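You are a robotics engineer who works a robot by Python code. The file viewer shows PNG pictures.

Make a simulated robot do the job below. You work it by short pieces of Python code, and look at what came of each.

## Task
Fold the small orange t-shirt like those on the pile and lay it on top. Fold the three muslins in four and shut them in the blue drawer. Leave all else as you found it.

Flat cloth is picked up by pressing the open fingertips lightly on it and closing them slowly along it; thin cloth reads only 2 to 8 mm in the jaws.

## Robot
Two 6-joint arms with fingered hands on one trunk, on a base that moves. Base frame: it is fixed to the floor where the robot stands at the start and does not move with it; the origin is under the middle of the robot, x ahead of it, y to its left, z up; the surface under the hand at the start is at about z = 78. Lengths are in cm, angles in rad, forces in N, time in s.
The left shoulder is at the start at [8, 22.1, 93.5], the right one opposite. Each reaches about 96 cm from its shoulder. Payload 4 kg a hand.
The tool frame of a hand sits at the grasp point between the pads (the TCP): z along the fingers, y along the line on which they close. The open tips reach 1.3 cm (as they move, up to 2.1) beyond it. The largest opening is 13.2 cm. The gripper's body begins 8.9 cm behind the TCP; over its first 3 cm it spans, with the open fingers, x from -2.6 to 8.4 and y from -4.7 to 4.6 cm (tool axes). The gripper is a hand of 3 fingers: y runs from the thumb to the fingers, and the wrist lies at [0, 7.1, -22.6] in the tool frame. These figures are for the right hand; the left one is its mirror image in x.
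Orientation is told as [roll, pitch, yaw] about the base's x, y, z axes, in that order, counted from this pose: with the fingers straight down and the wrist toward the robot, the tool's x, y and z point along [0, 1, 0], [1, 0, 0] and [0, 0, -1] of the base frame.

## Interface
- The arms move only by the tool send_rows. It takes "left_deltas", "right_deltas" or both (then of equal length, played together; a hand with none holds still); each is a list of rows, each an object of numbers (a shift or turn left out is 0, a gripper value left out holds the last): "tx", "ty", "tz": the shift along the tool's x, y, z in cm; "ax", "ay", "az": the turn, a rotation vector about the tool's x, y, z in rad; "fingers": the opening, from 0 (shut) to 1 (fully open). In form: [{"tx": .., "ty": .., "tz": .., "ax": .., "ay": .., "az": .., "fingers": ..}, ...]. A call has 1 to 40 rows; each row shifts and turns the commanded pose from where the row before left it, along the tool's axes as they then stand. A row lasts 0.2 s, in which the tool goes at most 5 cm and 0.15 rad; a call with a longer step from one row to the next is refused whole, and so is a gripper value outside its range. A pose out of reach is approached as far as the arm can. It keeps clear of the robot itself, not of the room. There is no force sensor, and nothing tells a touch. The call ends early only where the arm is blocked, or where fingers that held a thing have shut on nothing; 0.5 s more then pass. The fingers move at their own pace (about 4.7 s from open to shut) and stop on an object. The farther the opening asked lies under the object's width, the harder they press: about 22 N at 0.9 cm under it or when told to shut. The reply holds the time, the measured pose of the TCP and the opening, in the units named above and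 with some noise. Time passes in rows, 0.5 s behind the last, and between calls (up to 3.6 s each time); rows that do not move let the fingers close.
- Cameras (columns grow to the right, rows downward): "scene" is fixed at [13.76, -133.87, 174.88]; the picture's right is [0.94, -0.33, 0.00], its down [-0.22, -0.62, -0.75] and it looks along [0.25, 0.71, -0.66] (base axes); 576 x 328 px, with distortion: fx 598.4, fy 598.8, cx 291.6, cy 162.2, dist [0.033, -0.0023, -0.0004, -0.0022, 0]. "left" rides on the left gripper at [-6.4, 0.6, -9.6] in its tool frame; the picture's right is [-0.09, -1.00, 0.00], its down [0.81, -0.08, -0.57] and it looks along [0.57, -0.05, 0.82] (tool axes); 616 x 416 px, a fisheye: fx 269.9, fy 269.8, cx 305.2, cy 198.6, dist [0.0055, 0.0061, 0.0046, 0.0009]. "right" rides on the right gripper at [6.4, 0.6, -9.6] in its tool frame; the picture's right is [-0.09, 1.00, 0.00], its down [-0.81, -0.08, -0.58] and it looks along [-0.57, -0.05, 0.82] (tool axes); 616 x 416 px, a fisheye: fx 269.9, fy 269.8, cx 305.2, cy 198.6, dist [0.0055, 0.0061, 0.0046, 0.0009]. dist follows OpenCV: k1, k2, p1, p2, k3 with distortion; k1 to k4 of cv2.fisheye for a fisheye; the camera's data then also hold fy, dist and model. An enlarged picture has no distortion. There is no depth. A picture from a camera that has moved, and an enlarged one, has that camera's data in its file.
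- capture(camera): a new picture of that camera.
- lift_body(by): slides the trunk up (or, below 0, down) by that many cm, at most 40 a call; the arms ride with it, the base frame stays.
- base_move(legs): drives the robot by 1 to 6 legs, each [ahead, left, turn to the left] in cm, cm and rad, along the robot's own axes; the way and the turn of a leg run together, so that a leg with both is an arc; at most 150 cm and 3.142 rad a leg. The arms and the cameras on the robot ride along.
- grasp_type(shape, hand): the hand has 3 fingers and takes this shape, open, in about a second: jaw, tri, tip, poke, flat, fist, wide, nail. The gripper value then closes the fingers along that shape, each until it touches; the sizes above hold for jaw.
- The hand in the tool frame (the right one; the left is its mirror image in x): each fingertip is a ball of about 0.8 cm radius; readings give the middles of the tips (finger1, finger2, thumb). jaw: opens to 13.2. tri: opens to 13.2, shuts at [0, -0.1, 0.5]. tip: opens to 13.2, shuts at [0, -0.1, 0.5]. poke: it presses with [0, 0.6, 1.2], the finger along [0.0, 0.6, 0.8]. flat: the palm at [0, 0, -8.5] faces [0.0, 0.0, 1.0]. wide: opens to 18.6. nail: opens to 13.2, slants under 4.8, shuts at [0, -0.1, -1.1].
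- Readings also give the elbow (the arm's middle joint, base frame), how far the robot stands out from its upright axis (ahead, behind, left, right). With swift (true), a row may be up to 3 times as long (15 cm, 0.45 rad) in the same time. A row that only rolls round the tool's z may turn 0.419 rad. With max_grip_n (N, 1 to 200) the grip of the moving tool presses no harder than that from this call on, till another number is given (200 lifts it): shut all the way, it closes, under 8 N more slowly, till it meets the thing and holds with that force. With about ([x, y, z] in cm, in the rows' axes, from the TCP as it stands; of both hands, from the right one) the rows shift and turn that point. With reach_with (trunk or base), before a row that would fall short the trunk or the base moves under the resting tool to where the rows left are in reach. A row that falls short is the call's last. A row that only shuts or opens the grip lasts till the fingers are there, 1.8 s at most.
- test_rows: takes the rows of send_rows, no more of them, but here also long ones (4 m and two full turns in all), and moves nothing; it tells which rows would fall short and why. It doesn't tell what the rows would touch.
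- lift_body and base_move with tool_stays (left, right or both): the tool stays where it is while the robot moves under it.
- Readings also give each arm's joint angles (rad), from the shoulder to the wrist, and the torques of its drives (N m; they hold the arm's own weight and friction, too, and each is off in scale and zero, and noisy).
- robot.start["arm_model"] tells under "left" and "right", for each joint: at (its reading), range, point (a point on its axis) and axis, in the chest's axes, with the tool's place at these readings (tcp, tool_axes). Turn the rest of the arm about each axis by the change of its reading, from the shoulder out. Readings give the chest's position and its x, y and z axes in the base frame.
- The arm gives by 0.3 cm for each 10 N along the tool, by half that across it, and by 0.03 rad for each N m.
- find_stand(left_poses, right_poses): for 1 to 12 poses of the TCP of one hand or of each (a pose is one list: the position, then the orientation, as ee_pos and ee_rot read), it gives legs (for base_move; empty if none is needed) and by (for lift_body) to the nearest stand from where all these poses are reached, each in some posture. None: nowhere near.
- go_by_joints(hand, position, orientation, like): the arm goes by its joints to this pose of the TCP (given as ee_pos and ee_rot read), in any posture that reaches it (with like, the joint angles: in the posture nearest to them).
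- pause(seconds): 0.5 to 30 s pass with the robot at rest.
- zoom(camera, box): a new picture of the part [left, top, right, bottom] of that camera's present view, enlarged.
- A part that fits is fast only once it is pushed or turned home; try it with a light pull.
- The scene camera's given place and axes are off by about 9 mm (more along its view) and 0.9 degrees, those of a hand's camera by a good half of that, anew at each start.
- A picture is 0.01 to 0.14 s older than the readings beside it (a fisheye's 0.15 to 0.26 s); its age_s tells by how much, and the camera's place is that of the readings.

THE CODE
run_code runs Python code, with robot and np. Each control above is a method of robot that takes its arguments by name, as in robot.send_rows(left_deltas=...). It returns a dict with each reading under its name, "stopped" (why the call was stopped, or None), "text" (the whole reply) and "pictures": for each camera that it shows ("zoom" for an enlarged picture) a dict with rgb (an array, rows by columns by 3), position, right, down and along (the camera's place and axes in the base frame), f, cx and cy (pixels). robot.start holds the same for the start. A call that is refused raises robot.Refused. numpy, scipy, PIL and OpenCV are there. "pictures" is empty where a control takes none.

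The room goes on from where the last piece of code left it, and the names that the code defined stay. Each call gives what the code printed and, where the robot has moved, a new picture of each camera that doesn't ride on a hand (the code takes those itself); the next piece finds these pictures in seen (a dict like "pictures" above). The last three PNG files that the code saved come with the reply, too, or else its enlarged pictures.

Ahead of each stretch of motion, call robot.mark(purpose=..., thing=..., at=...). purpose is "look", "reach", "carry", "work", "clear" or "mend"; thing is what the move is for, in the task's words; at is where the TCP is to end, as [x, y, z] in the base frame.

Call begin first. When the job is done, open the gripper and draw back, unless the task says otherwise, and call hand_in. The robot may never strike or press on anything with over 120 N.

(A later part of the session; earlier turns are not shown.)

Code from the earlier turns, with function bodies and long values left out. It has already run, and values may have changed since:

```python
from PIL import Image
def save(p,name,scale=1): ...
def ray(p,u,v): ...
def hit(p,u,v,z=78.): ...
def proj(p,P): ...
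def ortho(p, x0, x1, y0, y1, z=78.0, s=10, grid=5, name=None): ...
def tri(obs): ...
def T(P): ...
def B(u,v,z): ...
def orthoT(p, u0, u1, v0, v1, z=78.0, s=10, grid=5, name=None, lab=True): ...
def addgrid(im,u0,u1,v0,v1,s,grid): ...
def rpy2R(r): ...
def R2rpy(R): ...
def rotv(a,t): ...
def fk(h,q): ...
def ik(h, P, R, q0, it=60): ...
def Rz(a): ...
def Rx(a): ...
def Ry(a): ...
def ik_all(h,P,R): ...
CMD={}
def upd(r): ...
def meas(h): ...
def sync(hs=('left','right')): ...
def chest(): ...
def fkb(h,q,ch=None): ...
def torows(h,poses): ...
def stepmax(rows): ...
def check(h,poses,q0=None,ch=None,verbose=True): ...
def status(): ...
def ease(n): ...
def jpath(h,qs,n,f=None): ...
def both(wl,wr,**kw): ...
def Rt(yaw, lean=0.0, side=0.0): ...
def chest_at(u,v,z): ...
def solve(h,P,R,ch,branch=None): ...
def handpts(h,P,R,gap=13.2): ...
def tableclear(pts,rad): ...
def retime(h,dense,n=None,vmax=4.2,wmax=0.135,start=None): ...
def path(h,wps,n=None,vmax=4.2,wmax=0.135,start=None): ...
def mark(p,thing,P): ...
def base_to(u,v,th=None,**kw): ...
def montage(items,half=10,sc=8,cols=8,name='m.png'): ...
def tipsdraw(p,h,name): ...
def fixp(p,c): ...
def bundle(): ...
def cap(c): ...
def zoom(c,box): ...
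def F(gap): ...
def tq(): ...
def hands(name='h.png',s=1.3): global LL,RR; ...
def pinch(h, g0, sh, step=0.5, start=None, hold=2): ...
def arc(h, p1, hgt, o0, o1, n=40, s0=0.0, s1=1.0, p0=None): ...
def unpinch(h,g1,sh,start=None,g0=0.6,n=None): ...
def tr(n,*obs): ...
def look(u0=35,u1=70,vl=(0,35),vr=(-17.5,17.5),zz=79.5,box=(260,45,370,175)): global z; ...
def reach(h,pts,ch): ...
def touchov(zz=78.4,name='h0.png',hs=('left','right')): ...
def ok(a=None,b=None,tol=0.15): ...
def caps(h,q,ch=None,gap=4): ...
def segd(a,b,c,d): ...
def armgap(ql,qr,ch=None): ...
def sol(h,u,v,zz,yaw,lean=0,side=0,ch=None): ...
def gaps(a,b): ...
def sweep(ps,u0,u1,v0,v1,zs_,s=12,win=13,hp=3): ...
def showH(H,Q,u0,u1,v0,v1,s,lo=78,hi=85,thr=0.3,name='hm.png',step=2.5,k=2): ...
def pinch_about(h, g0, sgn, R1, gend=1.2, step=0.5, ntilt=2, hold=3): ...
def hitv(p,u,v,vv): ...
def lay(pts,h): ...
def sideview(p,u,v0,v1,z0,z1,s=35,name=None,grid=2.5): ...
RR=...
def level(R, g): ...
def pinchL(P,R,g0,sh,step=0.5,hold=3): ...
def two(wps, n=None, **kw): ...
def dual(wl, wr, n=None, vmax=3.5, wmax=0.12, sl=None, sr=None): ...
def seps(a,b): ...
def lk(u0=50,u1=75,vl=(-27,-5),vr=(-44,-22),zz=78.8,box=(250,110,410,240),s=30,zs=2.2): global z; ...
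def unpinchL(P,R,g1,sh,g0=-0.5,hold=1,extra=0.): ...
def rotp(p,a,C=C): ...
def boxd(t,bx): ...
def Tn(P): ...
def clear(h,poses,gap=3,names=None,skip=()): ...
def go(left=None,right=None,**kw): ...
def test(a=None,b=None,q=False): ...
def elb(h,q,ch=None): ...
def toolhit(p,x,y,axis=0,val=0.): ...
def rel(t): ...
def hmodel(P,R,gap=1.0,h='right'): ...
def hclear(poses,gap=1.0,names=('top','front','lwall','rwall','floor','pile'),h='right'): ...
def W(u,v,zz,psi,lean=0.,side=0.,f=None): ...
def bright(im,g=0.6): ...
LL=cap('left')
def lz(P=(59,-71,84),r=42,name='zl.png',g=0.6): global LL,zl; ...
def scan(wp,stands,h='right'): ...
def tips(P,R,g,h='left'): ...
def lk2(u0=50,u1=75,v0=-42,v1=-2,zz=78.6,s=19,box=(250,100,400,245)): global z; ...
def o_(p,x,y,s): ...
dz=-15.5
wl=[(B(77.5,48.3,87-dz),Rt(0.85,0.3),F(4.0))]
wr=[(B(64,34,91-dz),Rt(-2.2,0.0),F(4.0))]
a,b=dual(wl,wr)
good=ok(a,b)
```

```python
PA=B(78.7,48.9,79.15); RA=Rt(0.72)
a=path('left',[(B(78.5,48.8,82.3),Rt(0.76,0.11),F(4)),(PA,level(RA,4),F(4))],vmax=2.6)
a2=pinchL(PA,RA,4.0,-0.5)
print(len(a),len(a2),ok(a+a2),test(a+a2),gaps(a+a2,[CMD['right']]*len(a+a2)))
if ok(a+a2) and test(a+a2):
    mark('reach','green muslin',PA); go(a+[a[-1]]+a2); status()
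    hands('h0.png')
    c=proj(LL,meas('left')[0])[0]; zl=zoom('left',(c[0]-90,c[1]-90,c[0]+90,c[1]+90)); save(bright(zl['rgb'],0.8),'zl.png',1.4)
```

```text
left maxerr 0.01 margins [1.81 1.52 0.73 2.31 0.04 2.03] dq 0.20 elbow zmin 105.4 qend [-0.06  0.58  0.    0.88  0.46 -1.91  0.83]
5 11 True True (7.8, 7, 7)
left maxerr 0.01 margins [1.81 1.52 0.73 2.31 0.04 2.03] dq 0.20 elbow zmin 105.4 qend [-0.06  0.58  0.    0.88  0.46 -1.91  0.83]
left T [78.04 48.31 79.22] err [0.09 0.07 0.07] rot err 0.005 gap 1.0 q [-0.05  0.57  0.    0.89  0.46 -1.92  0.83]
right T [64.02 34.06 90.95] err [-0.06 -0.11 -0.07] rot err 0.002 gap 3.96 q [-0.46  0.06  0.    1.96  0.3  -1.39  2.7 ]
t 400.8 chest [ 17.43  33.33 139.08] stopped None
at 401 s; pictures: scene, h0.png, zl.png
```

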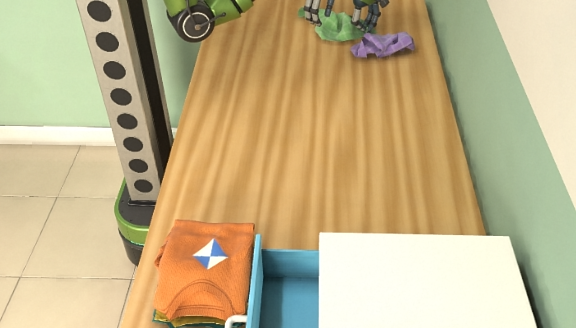

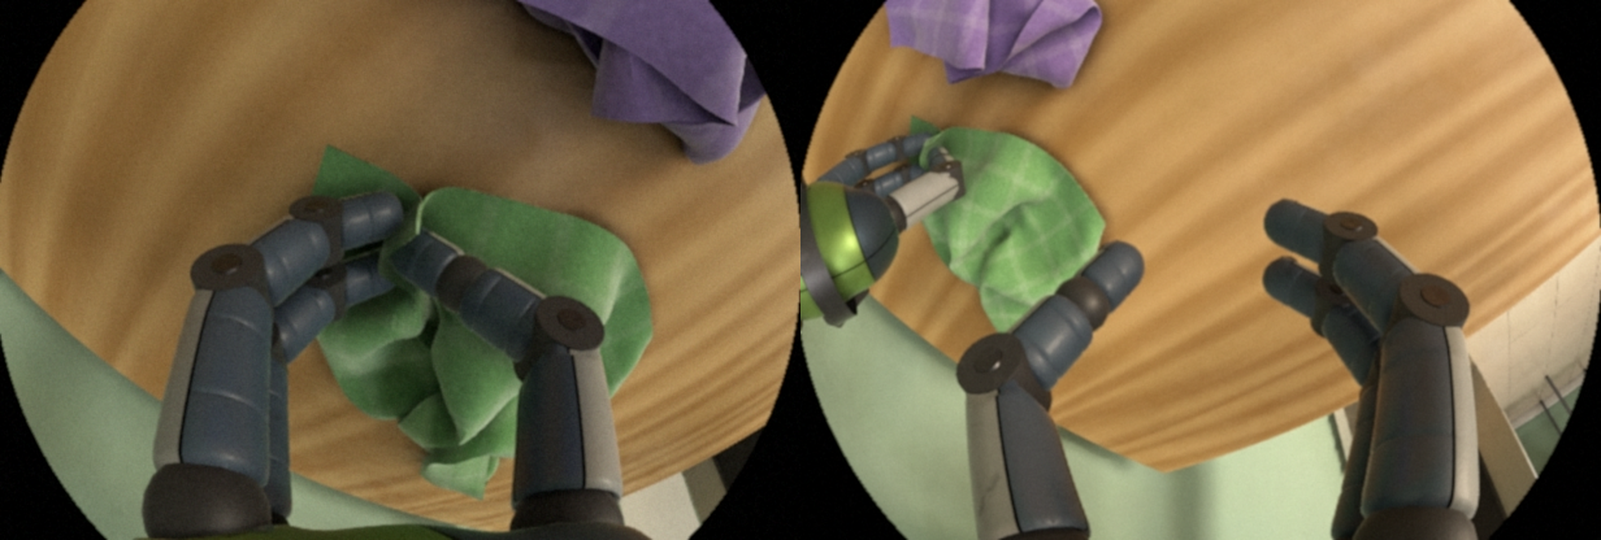

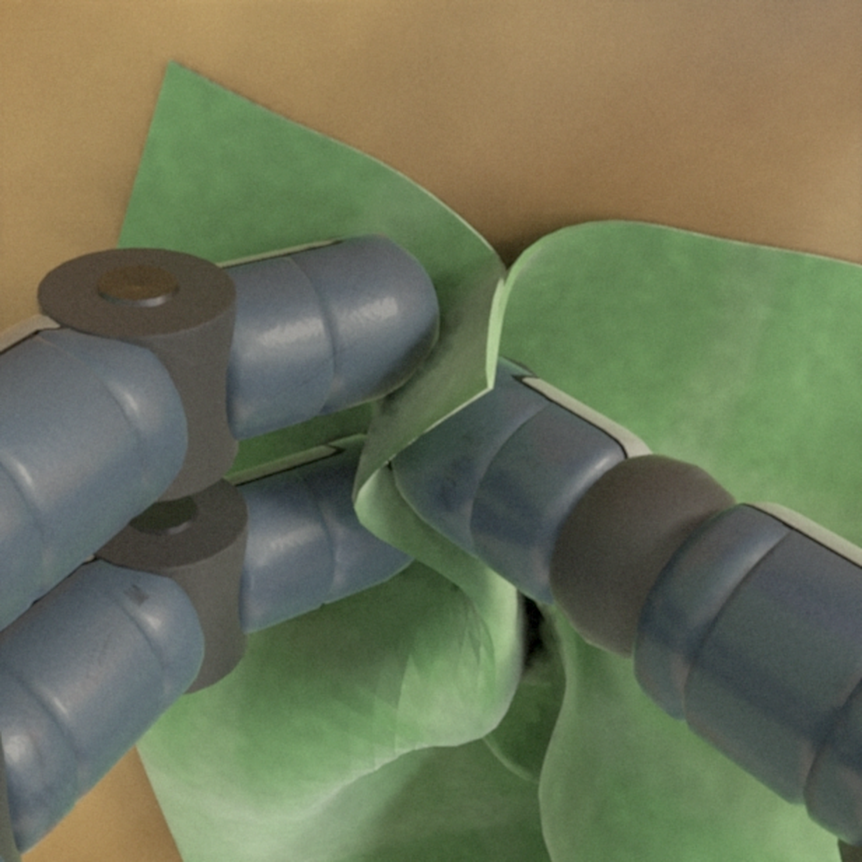

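```python
wl=[(B(80.5,49.8,81.5),level(Rt(0.72,0.15),0.3),0.),(B(87,53.5,83),level(Rt(0.72,0.4),0.3),0.)]
wr=[(B(66,38,89.5),Rt(-2.22),F(4)),(B(69,43,87),Rt(-2.25),F(4))]
a,b=dual(wl,wr,vmax=2.0); good=ok(a,b); print(len(a),good,gaps(a,b),test(a,b))
if good and test(a,b):
    mark('work','green muslin',wl[-1][0]); go(a,b); status()
    hands('h0.png'); z=zoom('scene',(290,0,400,62)); save(bright(z['rgb'],0.8),'z0.png',2)
    Image.fromarray(np.hstack([orthoT(LL,60,85,37,62,z=78.6,s=29,grid=2.5),orthoT(RR,60,85,37,62,z=78.6,s=29,grid=2.5)])).save('o1.png')
```

```text
left maxerr 0.00 margins [1.81 1.59 0.86 2.4  0.09 2.17] dq 0.06 elbow zmin 108.4 qend [ 0.04  0.54  0.    1.04  0.41 -1.7   0.63]
right maxerr 0.01 margins [1.28 1.23 0.62 2.56 0.62 0.18] dq 0.06 elbow zmin 102.0 qend [-0.59  0.26  0.    1.58  0.21 -1.18  2.82]
9 True (5.9, 3, 7) True
left T [87.04 53.48 82.92] err [ 0.04 -0.02 -0.08] rot err 0.002 gap 0.95 q [ 0.04  0.54  0.    1.06  0.41 -1.71  0.63]
right T [68.9  42.94 86.88] err [-0.1  -0.06 -0.12] rot err 0.005 gap 3.96 q [-0.59  0.26  0.    1.59  0.21 -1.18  2.83]
t 408.3 chest [ 17.5   33.39 139.08] stopped None
at 409 s; pictures: scene, h0.png, z0.png, o1.png
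```

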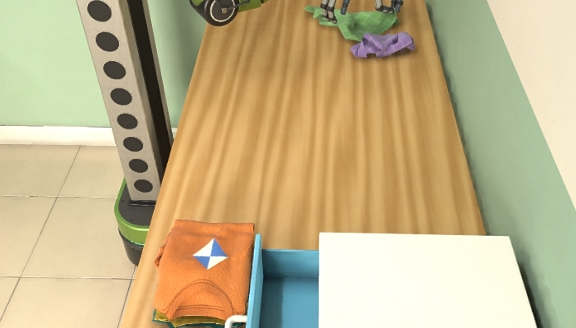

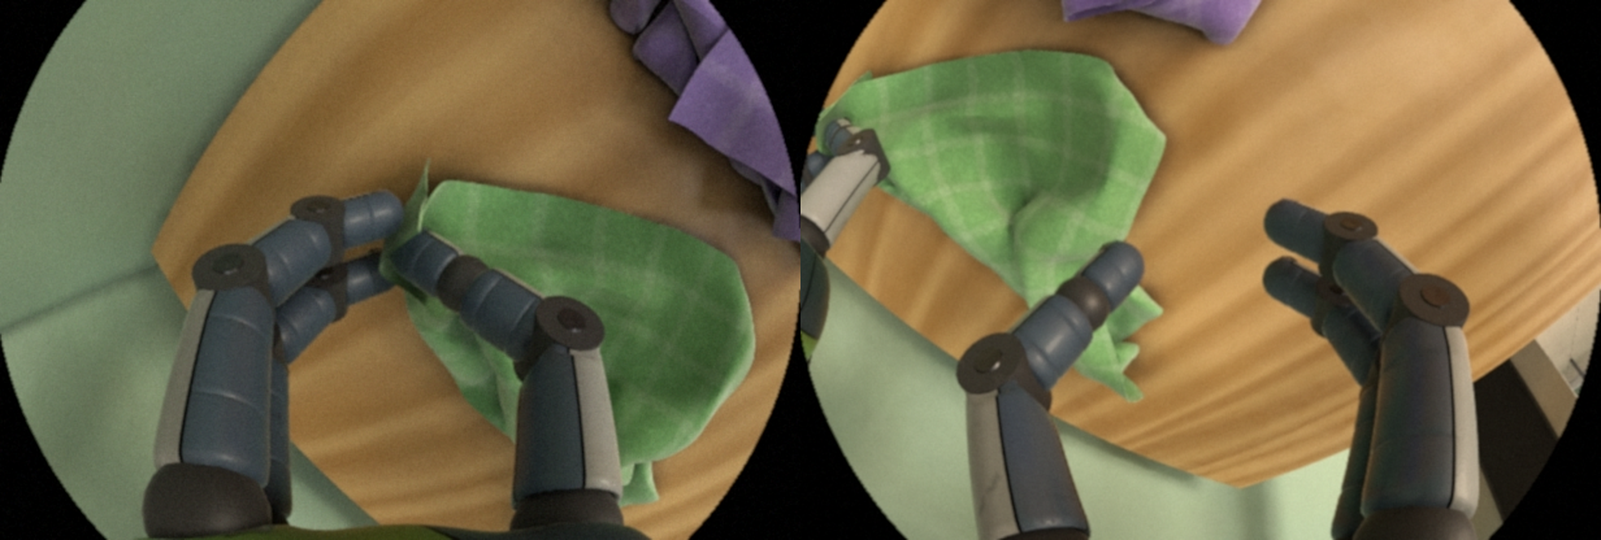

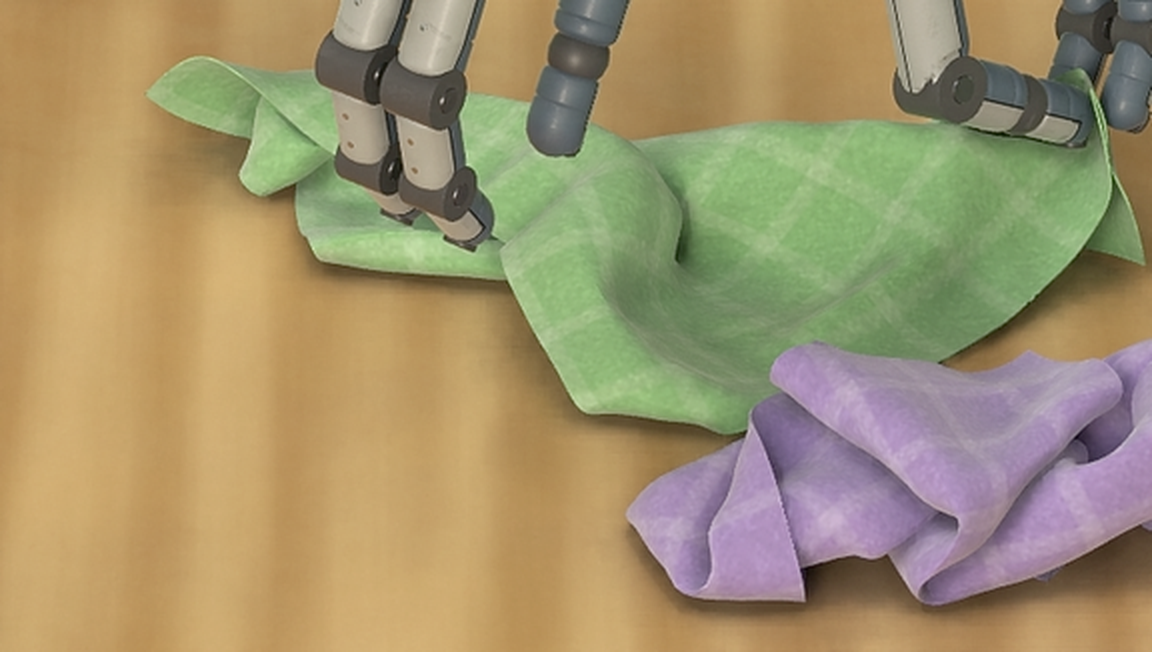

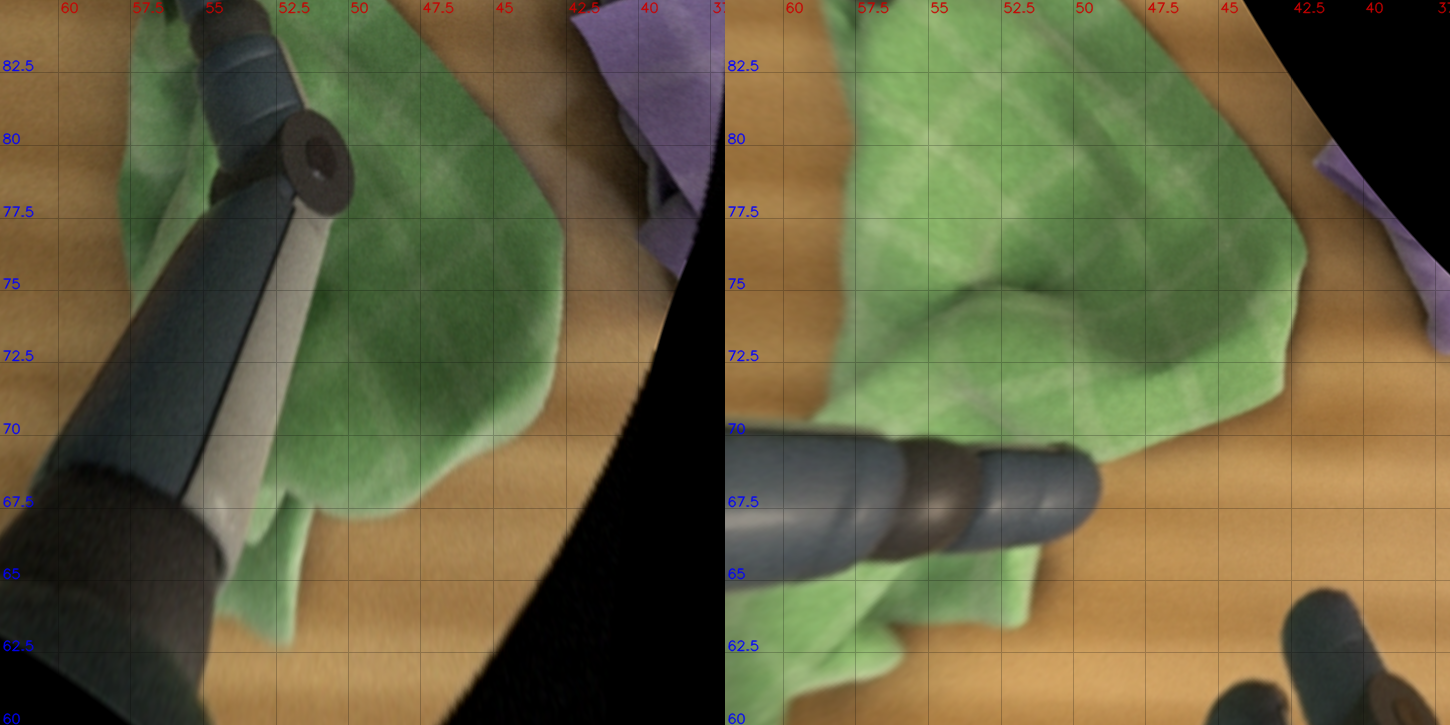

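```python
c=proj(RR,B(75,47,79))[0]; print(c); zr=zoom('right',(c[0]-85,max(c[1]-85,0),c[0]+85,c[1]+85)); save(bright(zr['rgb'],0.9),'zr.png',1.8)
z=zoom('scene',(325,15,375,48)); save(bright(z['rgb'],0.8),'z0.png',2)
c=proj(LL,B(73,47,79))[0]; print(c); zl=zoom('left',(c[0]-70,c[1]-70,min(c[0]+70,616),c[1]+70)); save(bright(zl['rgb'],0.7),'zl.png',1.4)
```

```text
[202.044 117.448]
[532.377 288.512]
at 414 s; pictures: zr.png, z0.png, zl.png
```

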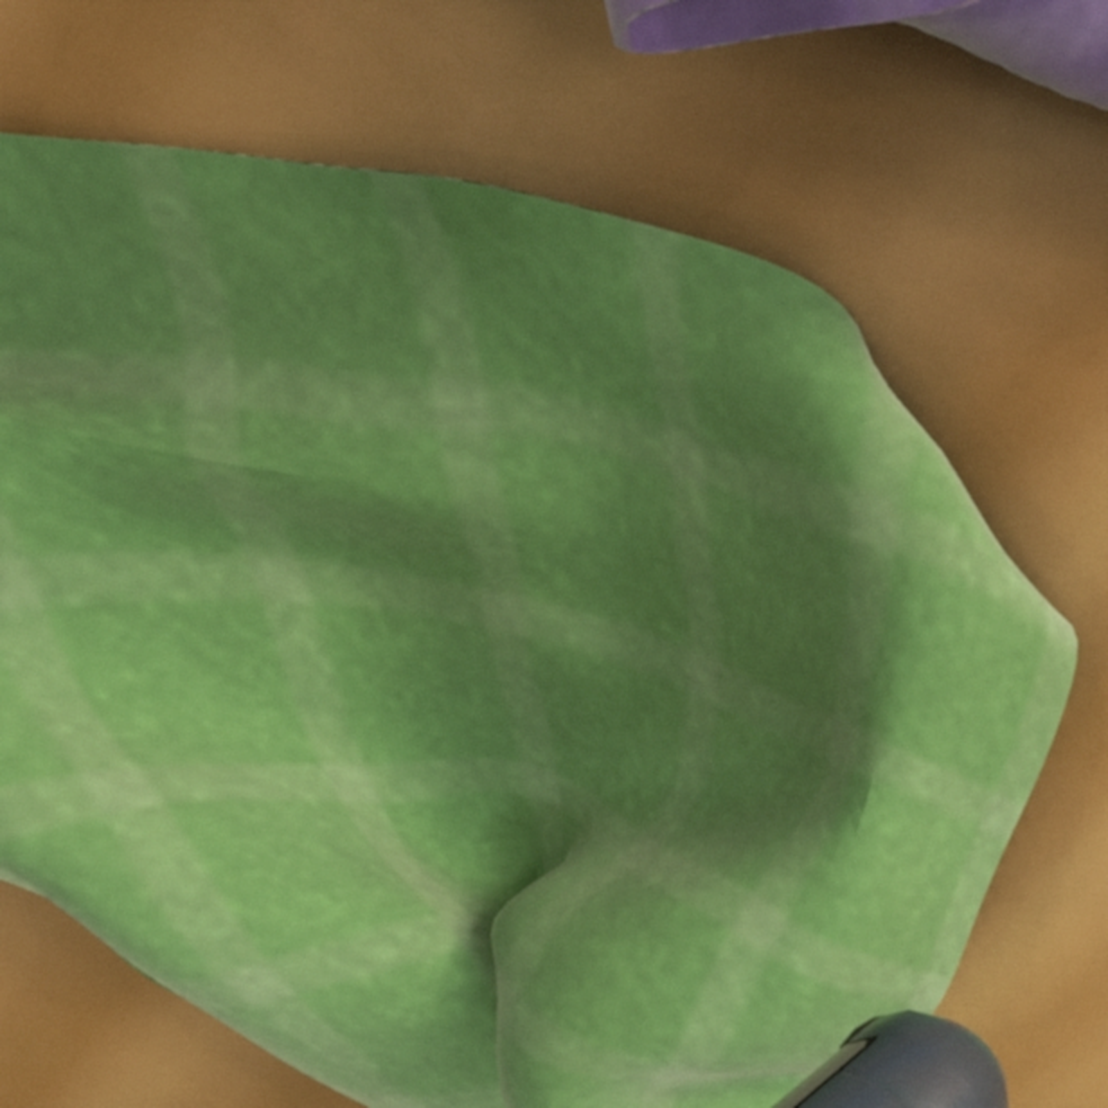

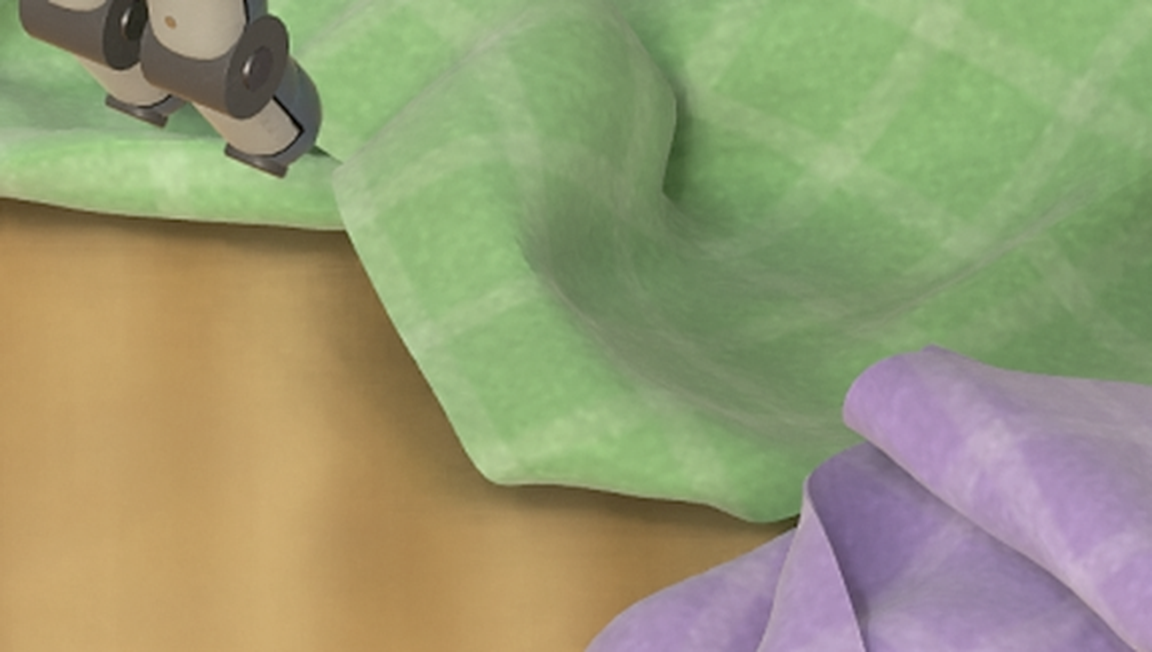

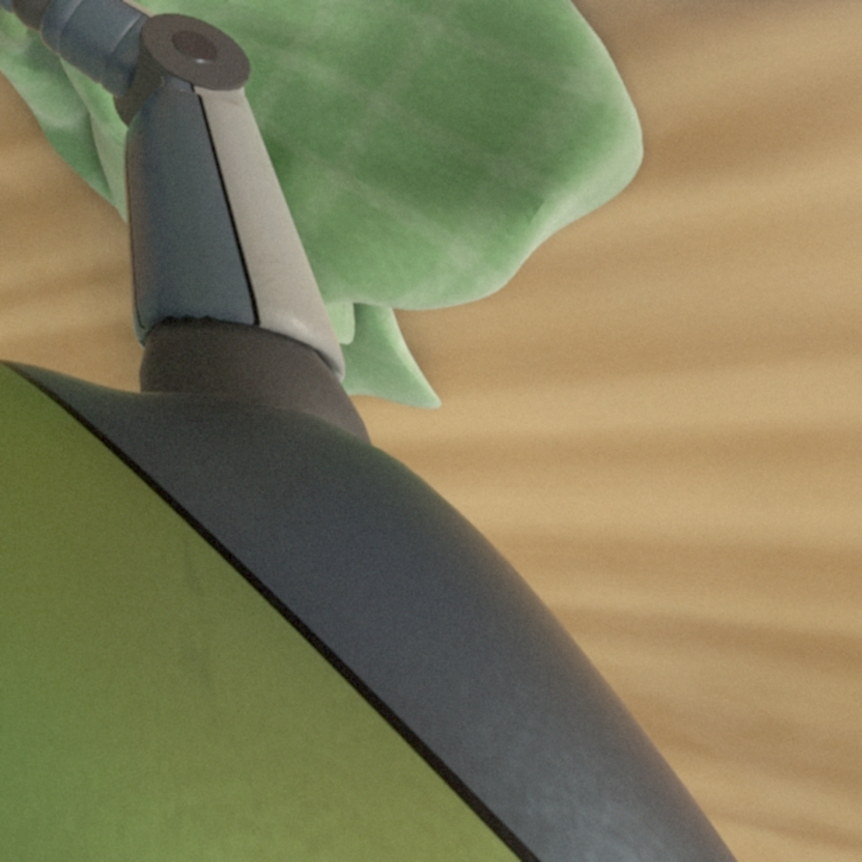

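```python
wl=[(B(80,55,96),level(Rt(0.95,0.62),0.3),0.),(B(72,53,110),level(Rt(1.2,0.85),0.3),0.),(B(68,50,120),level(Rt(1.35,1.0),0.3),0.)]
wr=[(B(65,33,93),Rt(-2.0,0.15),F(4)),(B(62,23,97),Rt(-1.8,0.25),F(4)),(B(60,17,99),Rt(-1.6,0.3),F(4))]
a,b=dual(wl,wr,vmax=3.6); good=ok(a,b); print(len(a),good,gaps(a,b),test(a,b))
if good and test(a,b):
    mark('carry','green muslin',wl[-1][0]); go(a,b); status()
    hands('h0.png'); z=zoom('scene',(260,0,430,96)); save(bright(z['rgb'],0.8),'z0.png',2)
```

```text
left maxerr 4.08 margins [1.76 1.24 0.   2.17 0.12 1.47] dq 0.19 elbow zmin 102.0 qend [ 0.01  0.14  0.    2.57  0.67 -1.89  1.53]
right maxerr 0.01 margins [1.29 1.03 0.18 2.1  0.13 0.2 ] dq 0.11 elbow zmin 101.4 qend [ 0.05 -0.12  0.    2.39  0.76 -1.88  1.83]
NOT OK [np.float64(4.082244224967124), np.float64(0.007828149277282509)] [(np.float64(3.53), np.float64(0.076)), (np.float64(2.99), np.float64(0.07))]
left hand would fall short: row 12, 13, 14 (row 12: joint 3 at its end (1 is at the shoulder); short by 1.0 cm and 0.017 rad; the last pose is in reach with the trunk moved by 10.0 cm; with reach_with the robot looks for a place from which the rows are in reach)
14 False (7.0, 3, 7) False
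at 414 s; pictures: scene
```

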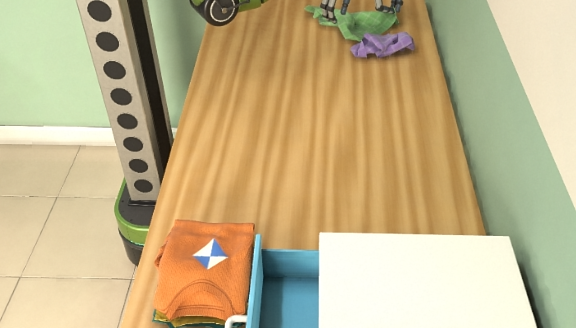

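```python
for end in [(73.5,50,121,1.0),(72,44,121,1.0),(71,40,121,1.0),(70,36,121,1.0)]:
    wl=[(B(80,55,96),level(Rt(0.95,0.62),0.3),0.),(B(74,53,111),level(Rt(1.2,0.85),0.3),0.),(B(*end[:3]),level(Rt(1.35,end[3]),0.3),0.)]
    wr=[(B(65,32,93),Rt(-2.0,0.15),F(4)),(B(62,20,96),Rt(-1.8,0.25),F(4)),(B(60,10,98),Rt(-1.6,0.3),F(4))]
    a,b=dual(wl,wr,vmax=3.6); good=ok(a,b); print(end,len(a),good,gaps(a,b))
```

```text
left maxerr 0.01 margins [1.77 1.3  0.07 2.17 0.12 1.49] dq 0.19 elbow zmin 102.5 qend [ 0.01  0.27  0.    2.5   0.66 -1.86  1.51]
right maxerr 0.01 margins [1.29 1.03 0.23 2.01 0.02 0.2 ] dq 0.12 elbow zmin 101.4 qend [ 0.29 -0.1   0.    2.34  0.85 -1.99  1.66]
(73.5, 50, 121, 1.0) 14 True (7.0, 3, 7)
left maxerr 0.01 margins [1.67 1.31 0.04 2.18 0.11 1.42] dq 0.19 elbow zmin 102.6 qend [-0.2   0.26  0.    2.53  0.49 -1.83  1.59]
right maxerr 0.01 margins [1.29 1.03 0.23 2.01 0.02 0.2 ] dq 0.12 elbow zmin 101.4 qend [ 0.29 -0.1   0.    2.34  0.85 -1.99  1.66]
(72, 44, 121, 1.0) 15 True (7.0, 3, 7)
left maxerr 0.01 margins [1.52 1.31 0.04 2.18 0.11 1.37] dq 0.19 elbow zmin 102.6 qend [-0.34  0.26  0.    2.52  0.36 -1.81  1.63]
right maxerr 0.01 margins [1.29 1.03 0.23 2.01 0.02 0.2 ] dq 0.12 elbow zmin 101.4 qend [ 0.29 -0.1   0.    2.34  0.85 -1.99  1.66]
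(71, 40, 121, 1.0) 16 True (7.0, 3, 7)
left maxerr 0.01 margins [1.38 1.31 0.03 2.18 0.11 1.32] dq 0.19 elbow zmin 102.6 qend [-0.48  0.27  0.    2.5   0.24 -1.79  1.68]
right maxerr 0.01 margins [1.29 1.03 0.23 2.01 0.02 0.2 ] dq 0.12 elbow zmin 101.4 qend [ 0.29 -0.1   0.    2.34  0.85 -1.99  1.66]
(70, 36, 121, 1.0) 17 True (7.0, 3, 7)
at 414 s; pictures: none, as the robot has not moved
```

```python
wl=[(B(80,55,96),level(Rt(0.95,0.62),0.3),0.),(B(74.5,53,111),level(Rt(1.2,0.85),0.3),0.),(B(73.5,51,121),level(Rt(1.4,1.0),0.3),0.)]
wr=[(B(65,32,93),Rt(-2.0,0.15),F(4)),(B(63,21,95),Rt(-1.8,0.28),F(4)),(B(62,14,97),Rt(-1.6,0.38),F(4))]
a,b=dual(wl,wr,vmax=3.6); good=ok(a,b); print(len(a),good,gaps(a,b),test(a,b))
if good and test(a,b):
    mark('carry','green muslin',wl[-1][0]); go(a,b); status()
    hands('h0.png'); z=zoom('scene',(260,0,430,96)); save(bright(z['rgb'],0.8),'z0.png',2)
```

```text
left maxerr 0.01 margins [1.77 1.31 0.06 2.16 0.12 1.46] dq 0.19 elbow zmin 102.6 qend [ 0.04  0.26  0.    2.5   0.69 -1.84  1.54]
right maxerr 0.01 margins [1.29 1.01 0.24 2.08 0.2  0.2 ] dq 0.12 elbow zmin 101.4 qend [ 0.15 -0.14  0.    2.32  0.78 -1.81  1.65]
14 True (7.0, 3, 7) True
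left T [ 73.5   50.92 120.85] err [ 0.   -0.08 -0.15] rot err 0.005 gap 0.94 q [ 0.05  0.26  0.    2.5   0.7  -1.83  1.53]
right T [61.96 13.99 96.93] err [-0.04 -0.01 -0.07] rot err 0.006 gap 3.98 q [ 0.15 -0.14  0.    2.33  0.78 -1.81  1.65]
t 417.8 chest [ 17.35  33.29 139.08] stopped None
at 418 s; pictures: scene, h0.png, z0.png
```

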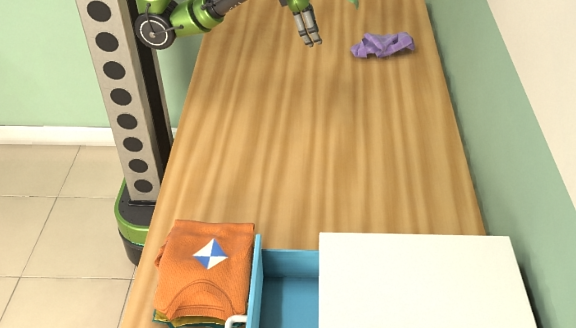

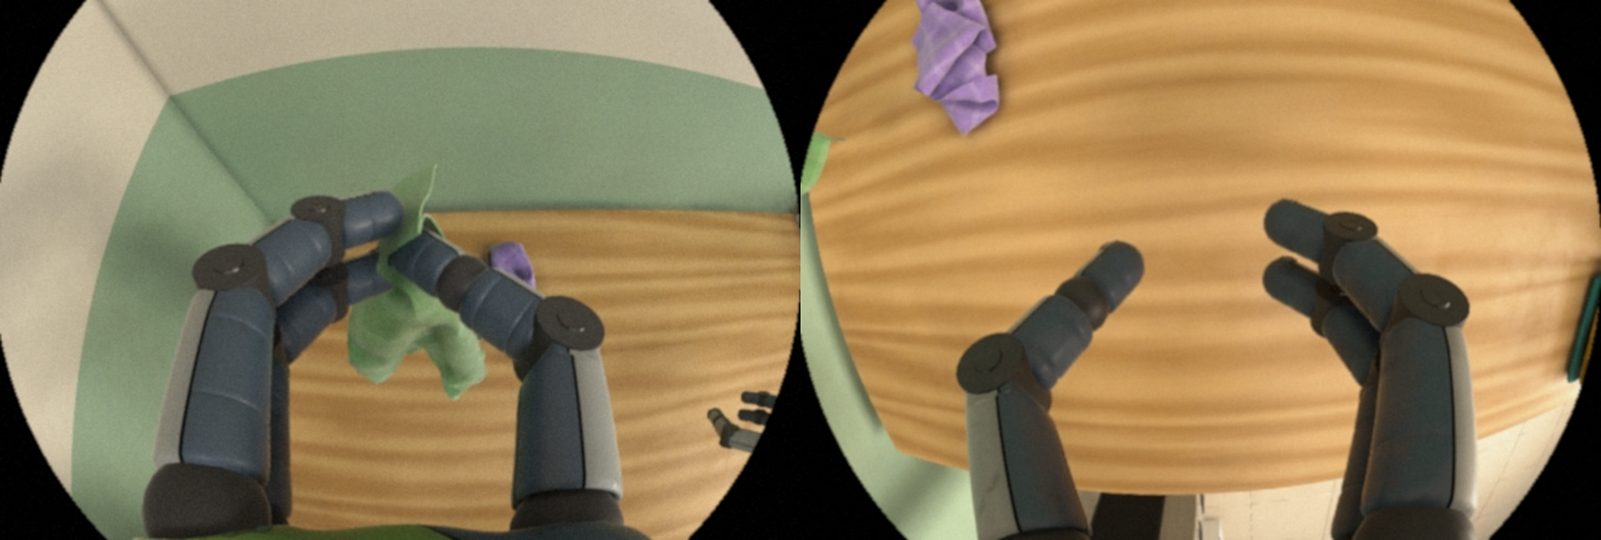

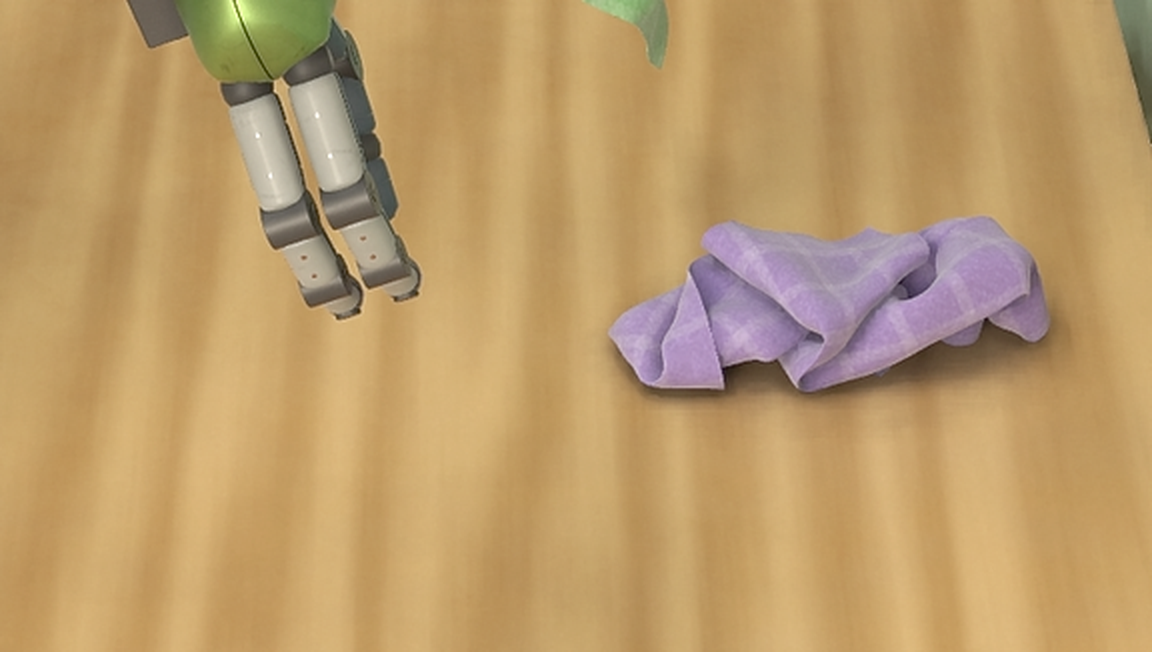

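```python
for vv in (48,51,54): print(hitv(z,657/2,68/2,vv))
zr=zoom('right',(0,60,60,190)); save(bright(zr['rgb'],0.8),'zr.png',1.3)
```

```text
[75.2  48.   85.92]
[75.44 51.   84.33]
[75.69 54.   82.73]
at 422 s; pictures: zr.png
```

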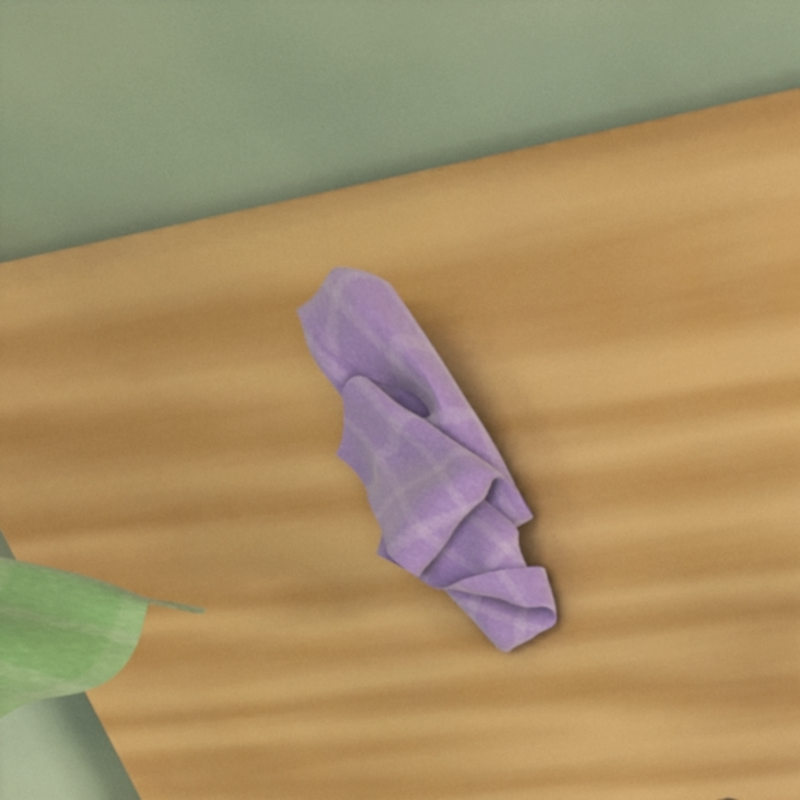

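```python
tr('tip',o_(zr,203,610,1.3),o_(z,657,68,2))
mark('carry','green muslin',B(68.6,-10.4,122.3))
upd(robot.lift_body(by=1.5)); sync()
base_to(12.5,-28); status()
hands('h0.png'); z=zoom('scene',(260,0,430,170)); save(bright(z['rgb'],0.8),'z0.png',2)
```

```text
tip [75.18 48.28 85.75] [0.04 0.04]
base [ 12.96 -28.     0.  ] hd -0.002 None
left T [ 68.78 -10.27 122.38] err [0. 0. 0.] rot err 0.000 gap 0.71 q [ 0.05  0.26  0.    2.5   0.7  -1.84  1.53]
right T [ 57.32 -47.31  98.43] err [0. 0. 0.] rot err 0.000 gap 3.98 q [ 0.15 -0.14  0.    2.33  0.78 -1.82  1.65]
t 427.0 chest [ 12.66 -28.15 140.53] stopped None
at 428 s; pictures: scene, h0.png, z0.png
```

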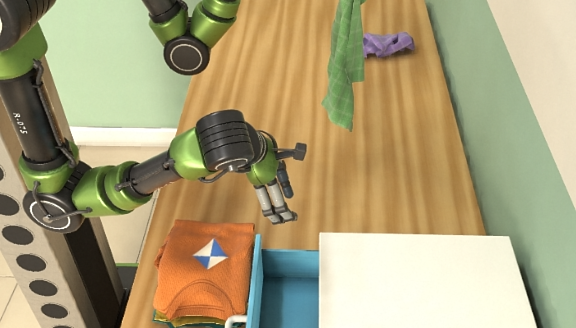

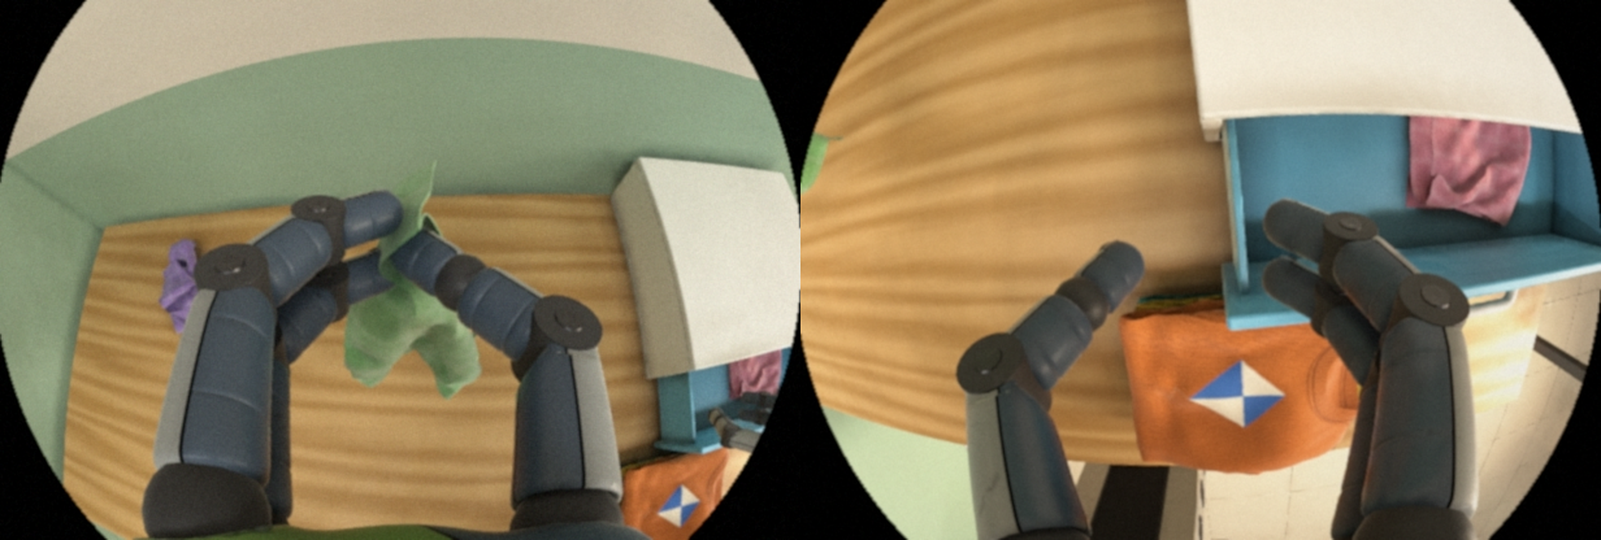

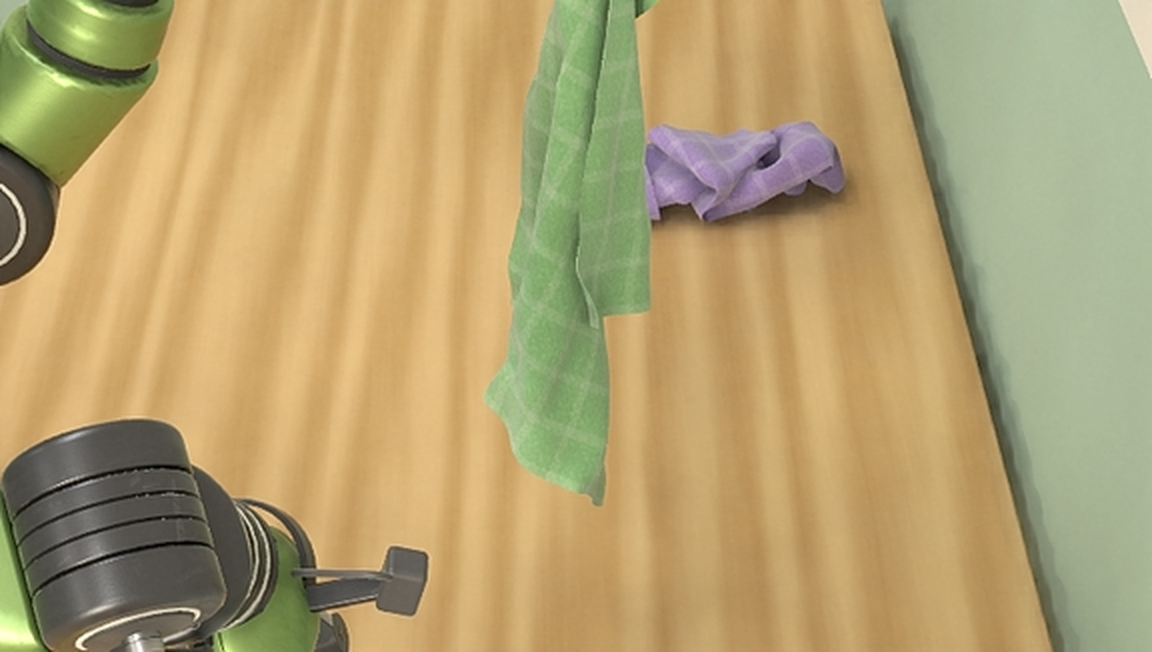

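```python
z1=zoom('scene',(300,0,400,57)); z2=zoom('scene',(300,45,400,102)); z3=zoom('scene',(300,85,400,142))
save(bright(np.vstack([z1['rgb'][:,100:480],z2['rgb'][:,100:480],z3['rgb'][:,100:480]]),0.8),'z0.png',1.5)
c=proj(LL,B(68,-11,100))[0]; print(c); zl=zoom('left',(c[0]-75,c[1]-95,c[0]+75,c[1]+55)); save(bright(zl['rgb'],0.9),'zl.png',1.5)
zr=zoom('right',(0,0,40,200)); save(bright(zr['rgb'],0.8),'zr.png',1.5)
```

```text
[331.815 272.15 ]
at 432 s; pictures: z0.png, zl.png, zr.png
```

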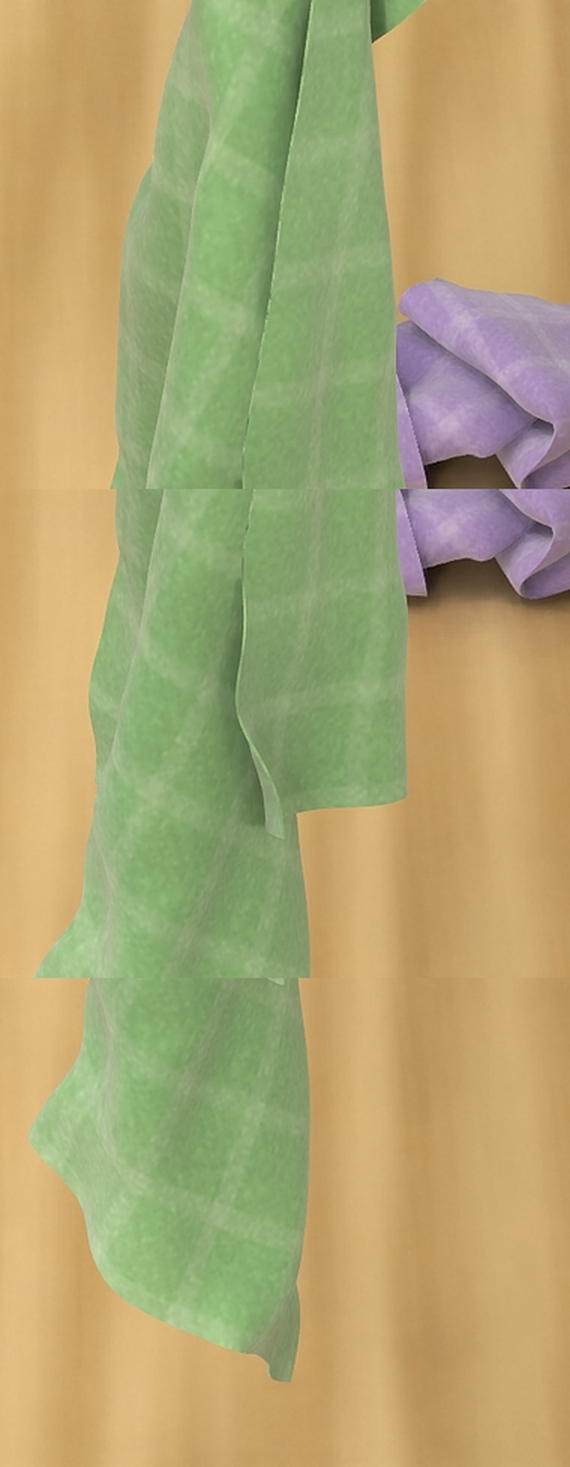

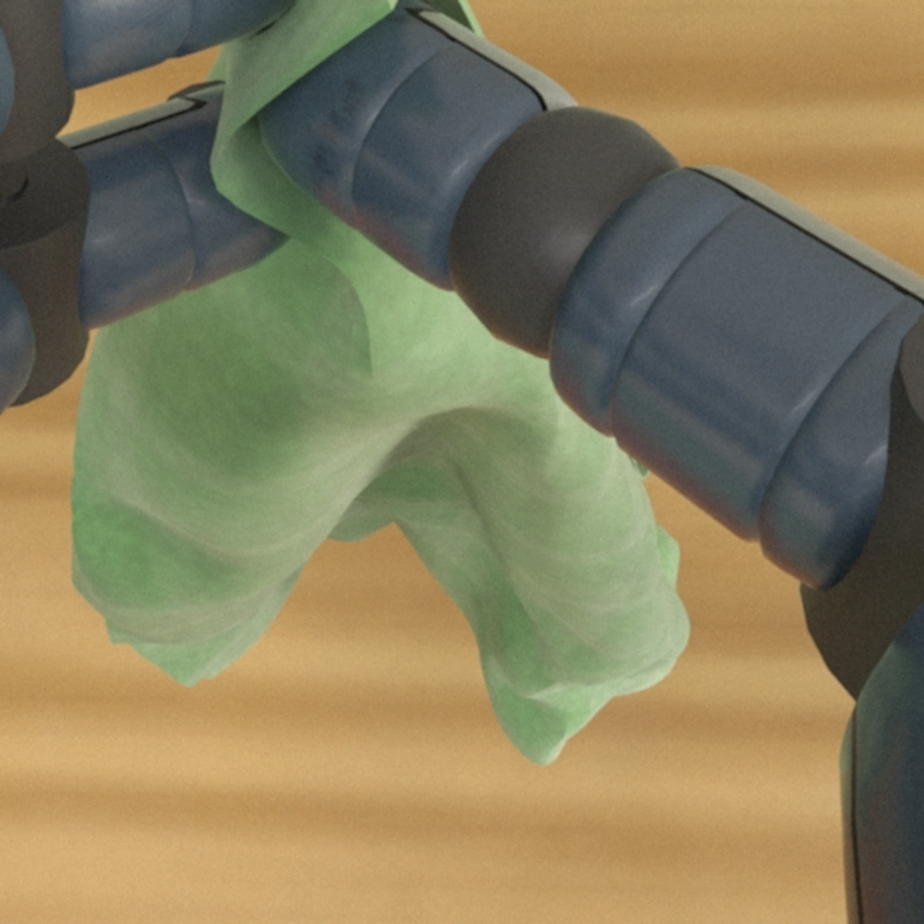

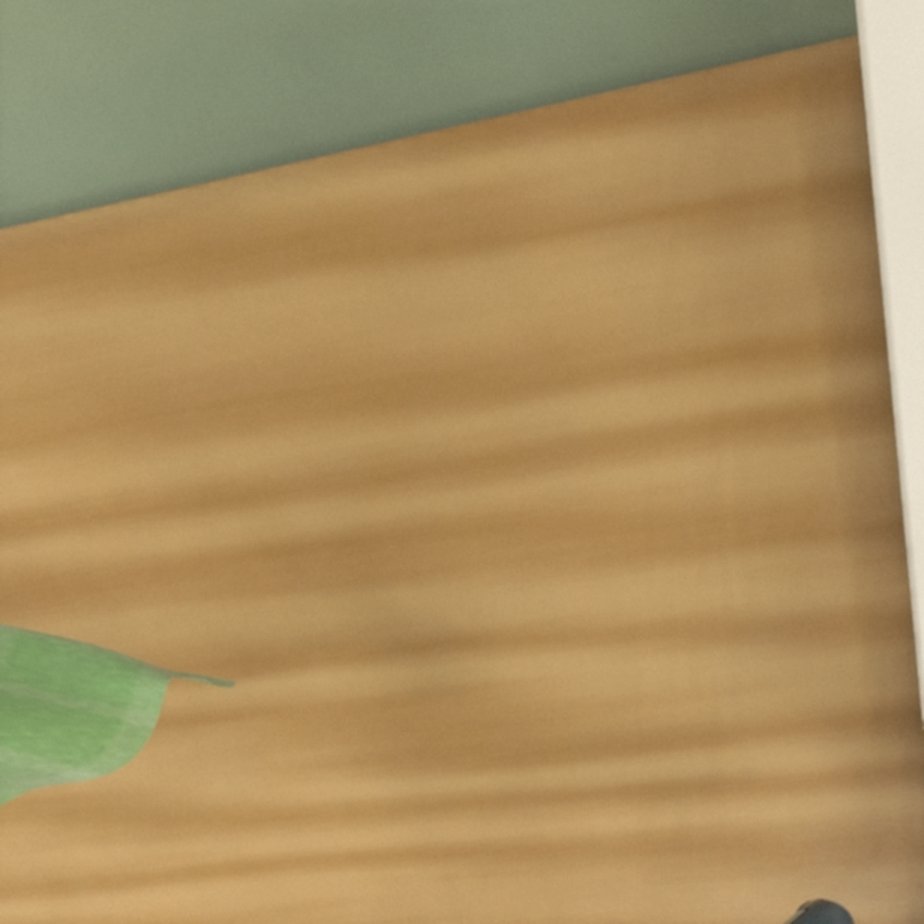

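```python
lv=lambda R:level(R,0.3)
wl=[(B(67.5,-16,118),lv(Rt(1.5,0.85)),0.),(B(67,-19,111.5),lv(Rt(1.6,0.58)),0.),(B(69.5,-13,104),lv(Rt(1.7,0.3)),0.)]
wr=[(B(57.2,-45,97),Rt(-1.62,0.36,0.15),F(4)),(B(57,-42,95.5),Rt(-1.65,0.33,0.3),F(4)),(B(57,-37,93),Rt(-1.7,0.3,0.5),F(4))]
a,b=dual(wl,wr,vmax=3.0); good=ok(a,b); print(len(a),good,gaps(a,b),test(a,b),hclear(b,4))
```

```text
left maxerr 0.01 margins [1.66 1.37 0.07 2.18 0.18 1.03] dq 0.08 elbow zmin 104.7 qend [-0.03  0.27  0.    2.03  0.65 -1.83  1.96]
right maxerr 0.00 margins [1.69 0.92 0.25 1.66 0.2  1.31] dq 0.05 elbow zmin 102.9 qend [ 0.11 -0.23  0.    2.06  1.2  -1.45  1.68]
11 True (18.0, 7, 7) True {'top': (5.2, 4, 0), 'front': (3.9, 8, 15), 'lwall': (5.8, 4, 10), 'rwall': (33.8, 10, 40), 'floor': (13.0, 6, 10), 'pile': (5.3, 10, 10)}
at 436 s; pictures: scene
```

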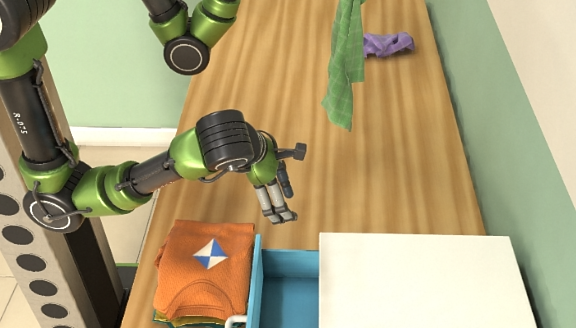

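```python
mark('work','green muslin',wl[-1][0]); go(a,b); status()
hands('h0.png'); z=zoom('scene',(290,45,400,165)); save(bright(z['rgb'],0.8),'z0.png',2.4)
c=proj(RR,B(69,-16,87))[0]; print(c); zr=zoom('right',(max(c[0]-90,0),max(c[1]-90,0),c[0]+90,c[1]+90)); save(bright(zr['rgb'],0.8),'zr.png',1.5)
```

```text
left T [ 69.46 -12.93 103.95] err [-0.04  0.07 -0.05] rot err 0.001 gap 0.7 q [-0.03  0.27  0.    2.05  0.65 -1.83  1.96]
right T [ 56.91 -36.92  93.01] err [-0.09  0.08  0.01] rot err 0.004 gap 3.98 q [ 0.11 -0.23  0.    2.07  1.2  -1.46  1.68]
t 438.9 chest [ 12.66 -28.08 140.53] stopped None
[152.771  78.192]
at 440 s; pictures: scene, h0.png, z0.png, zr.png
```

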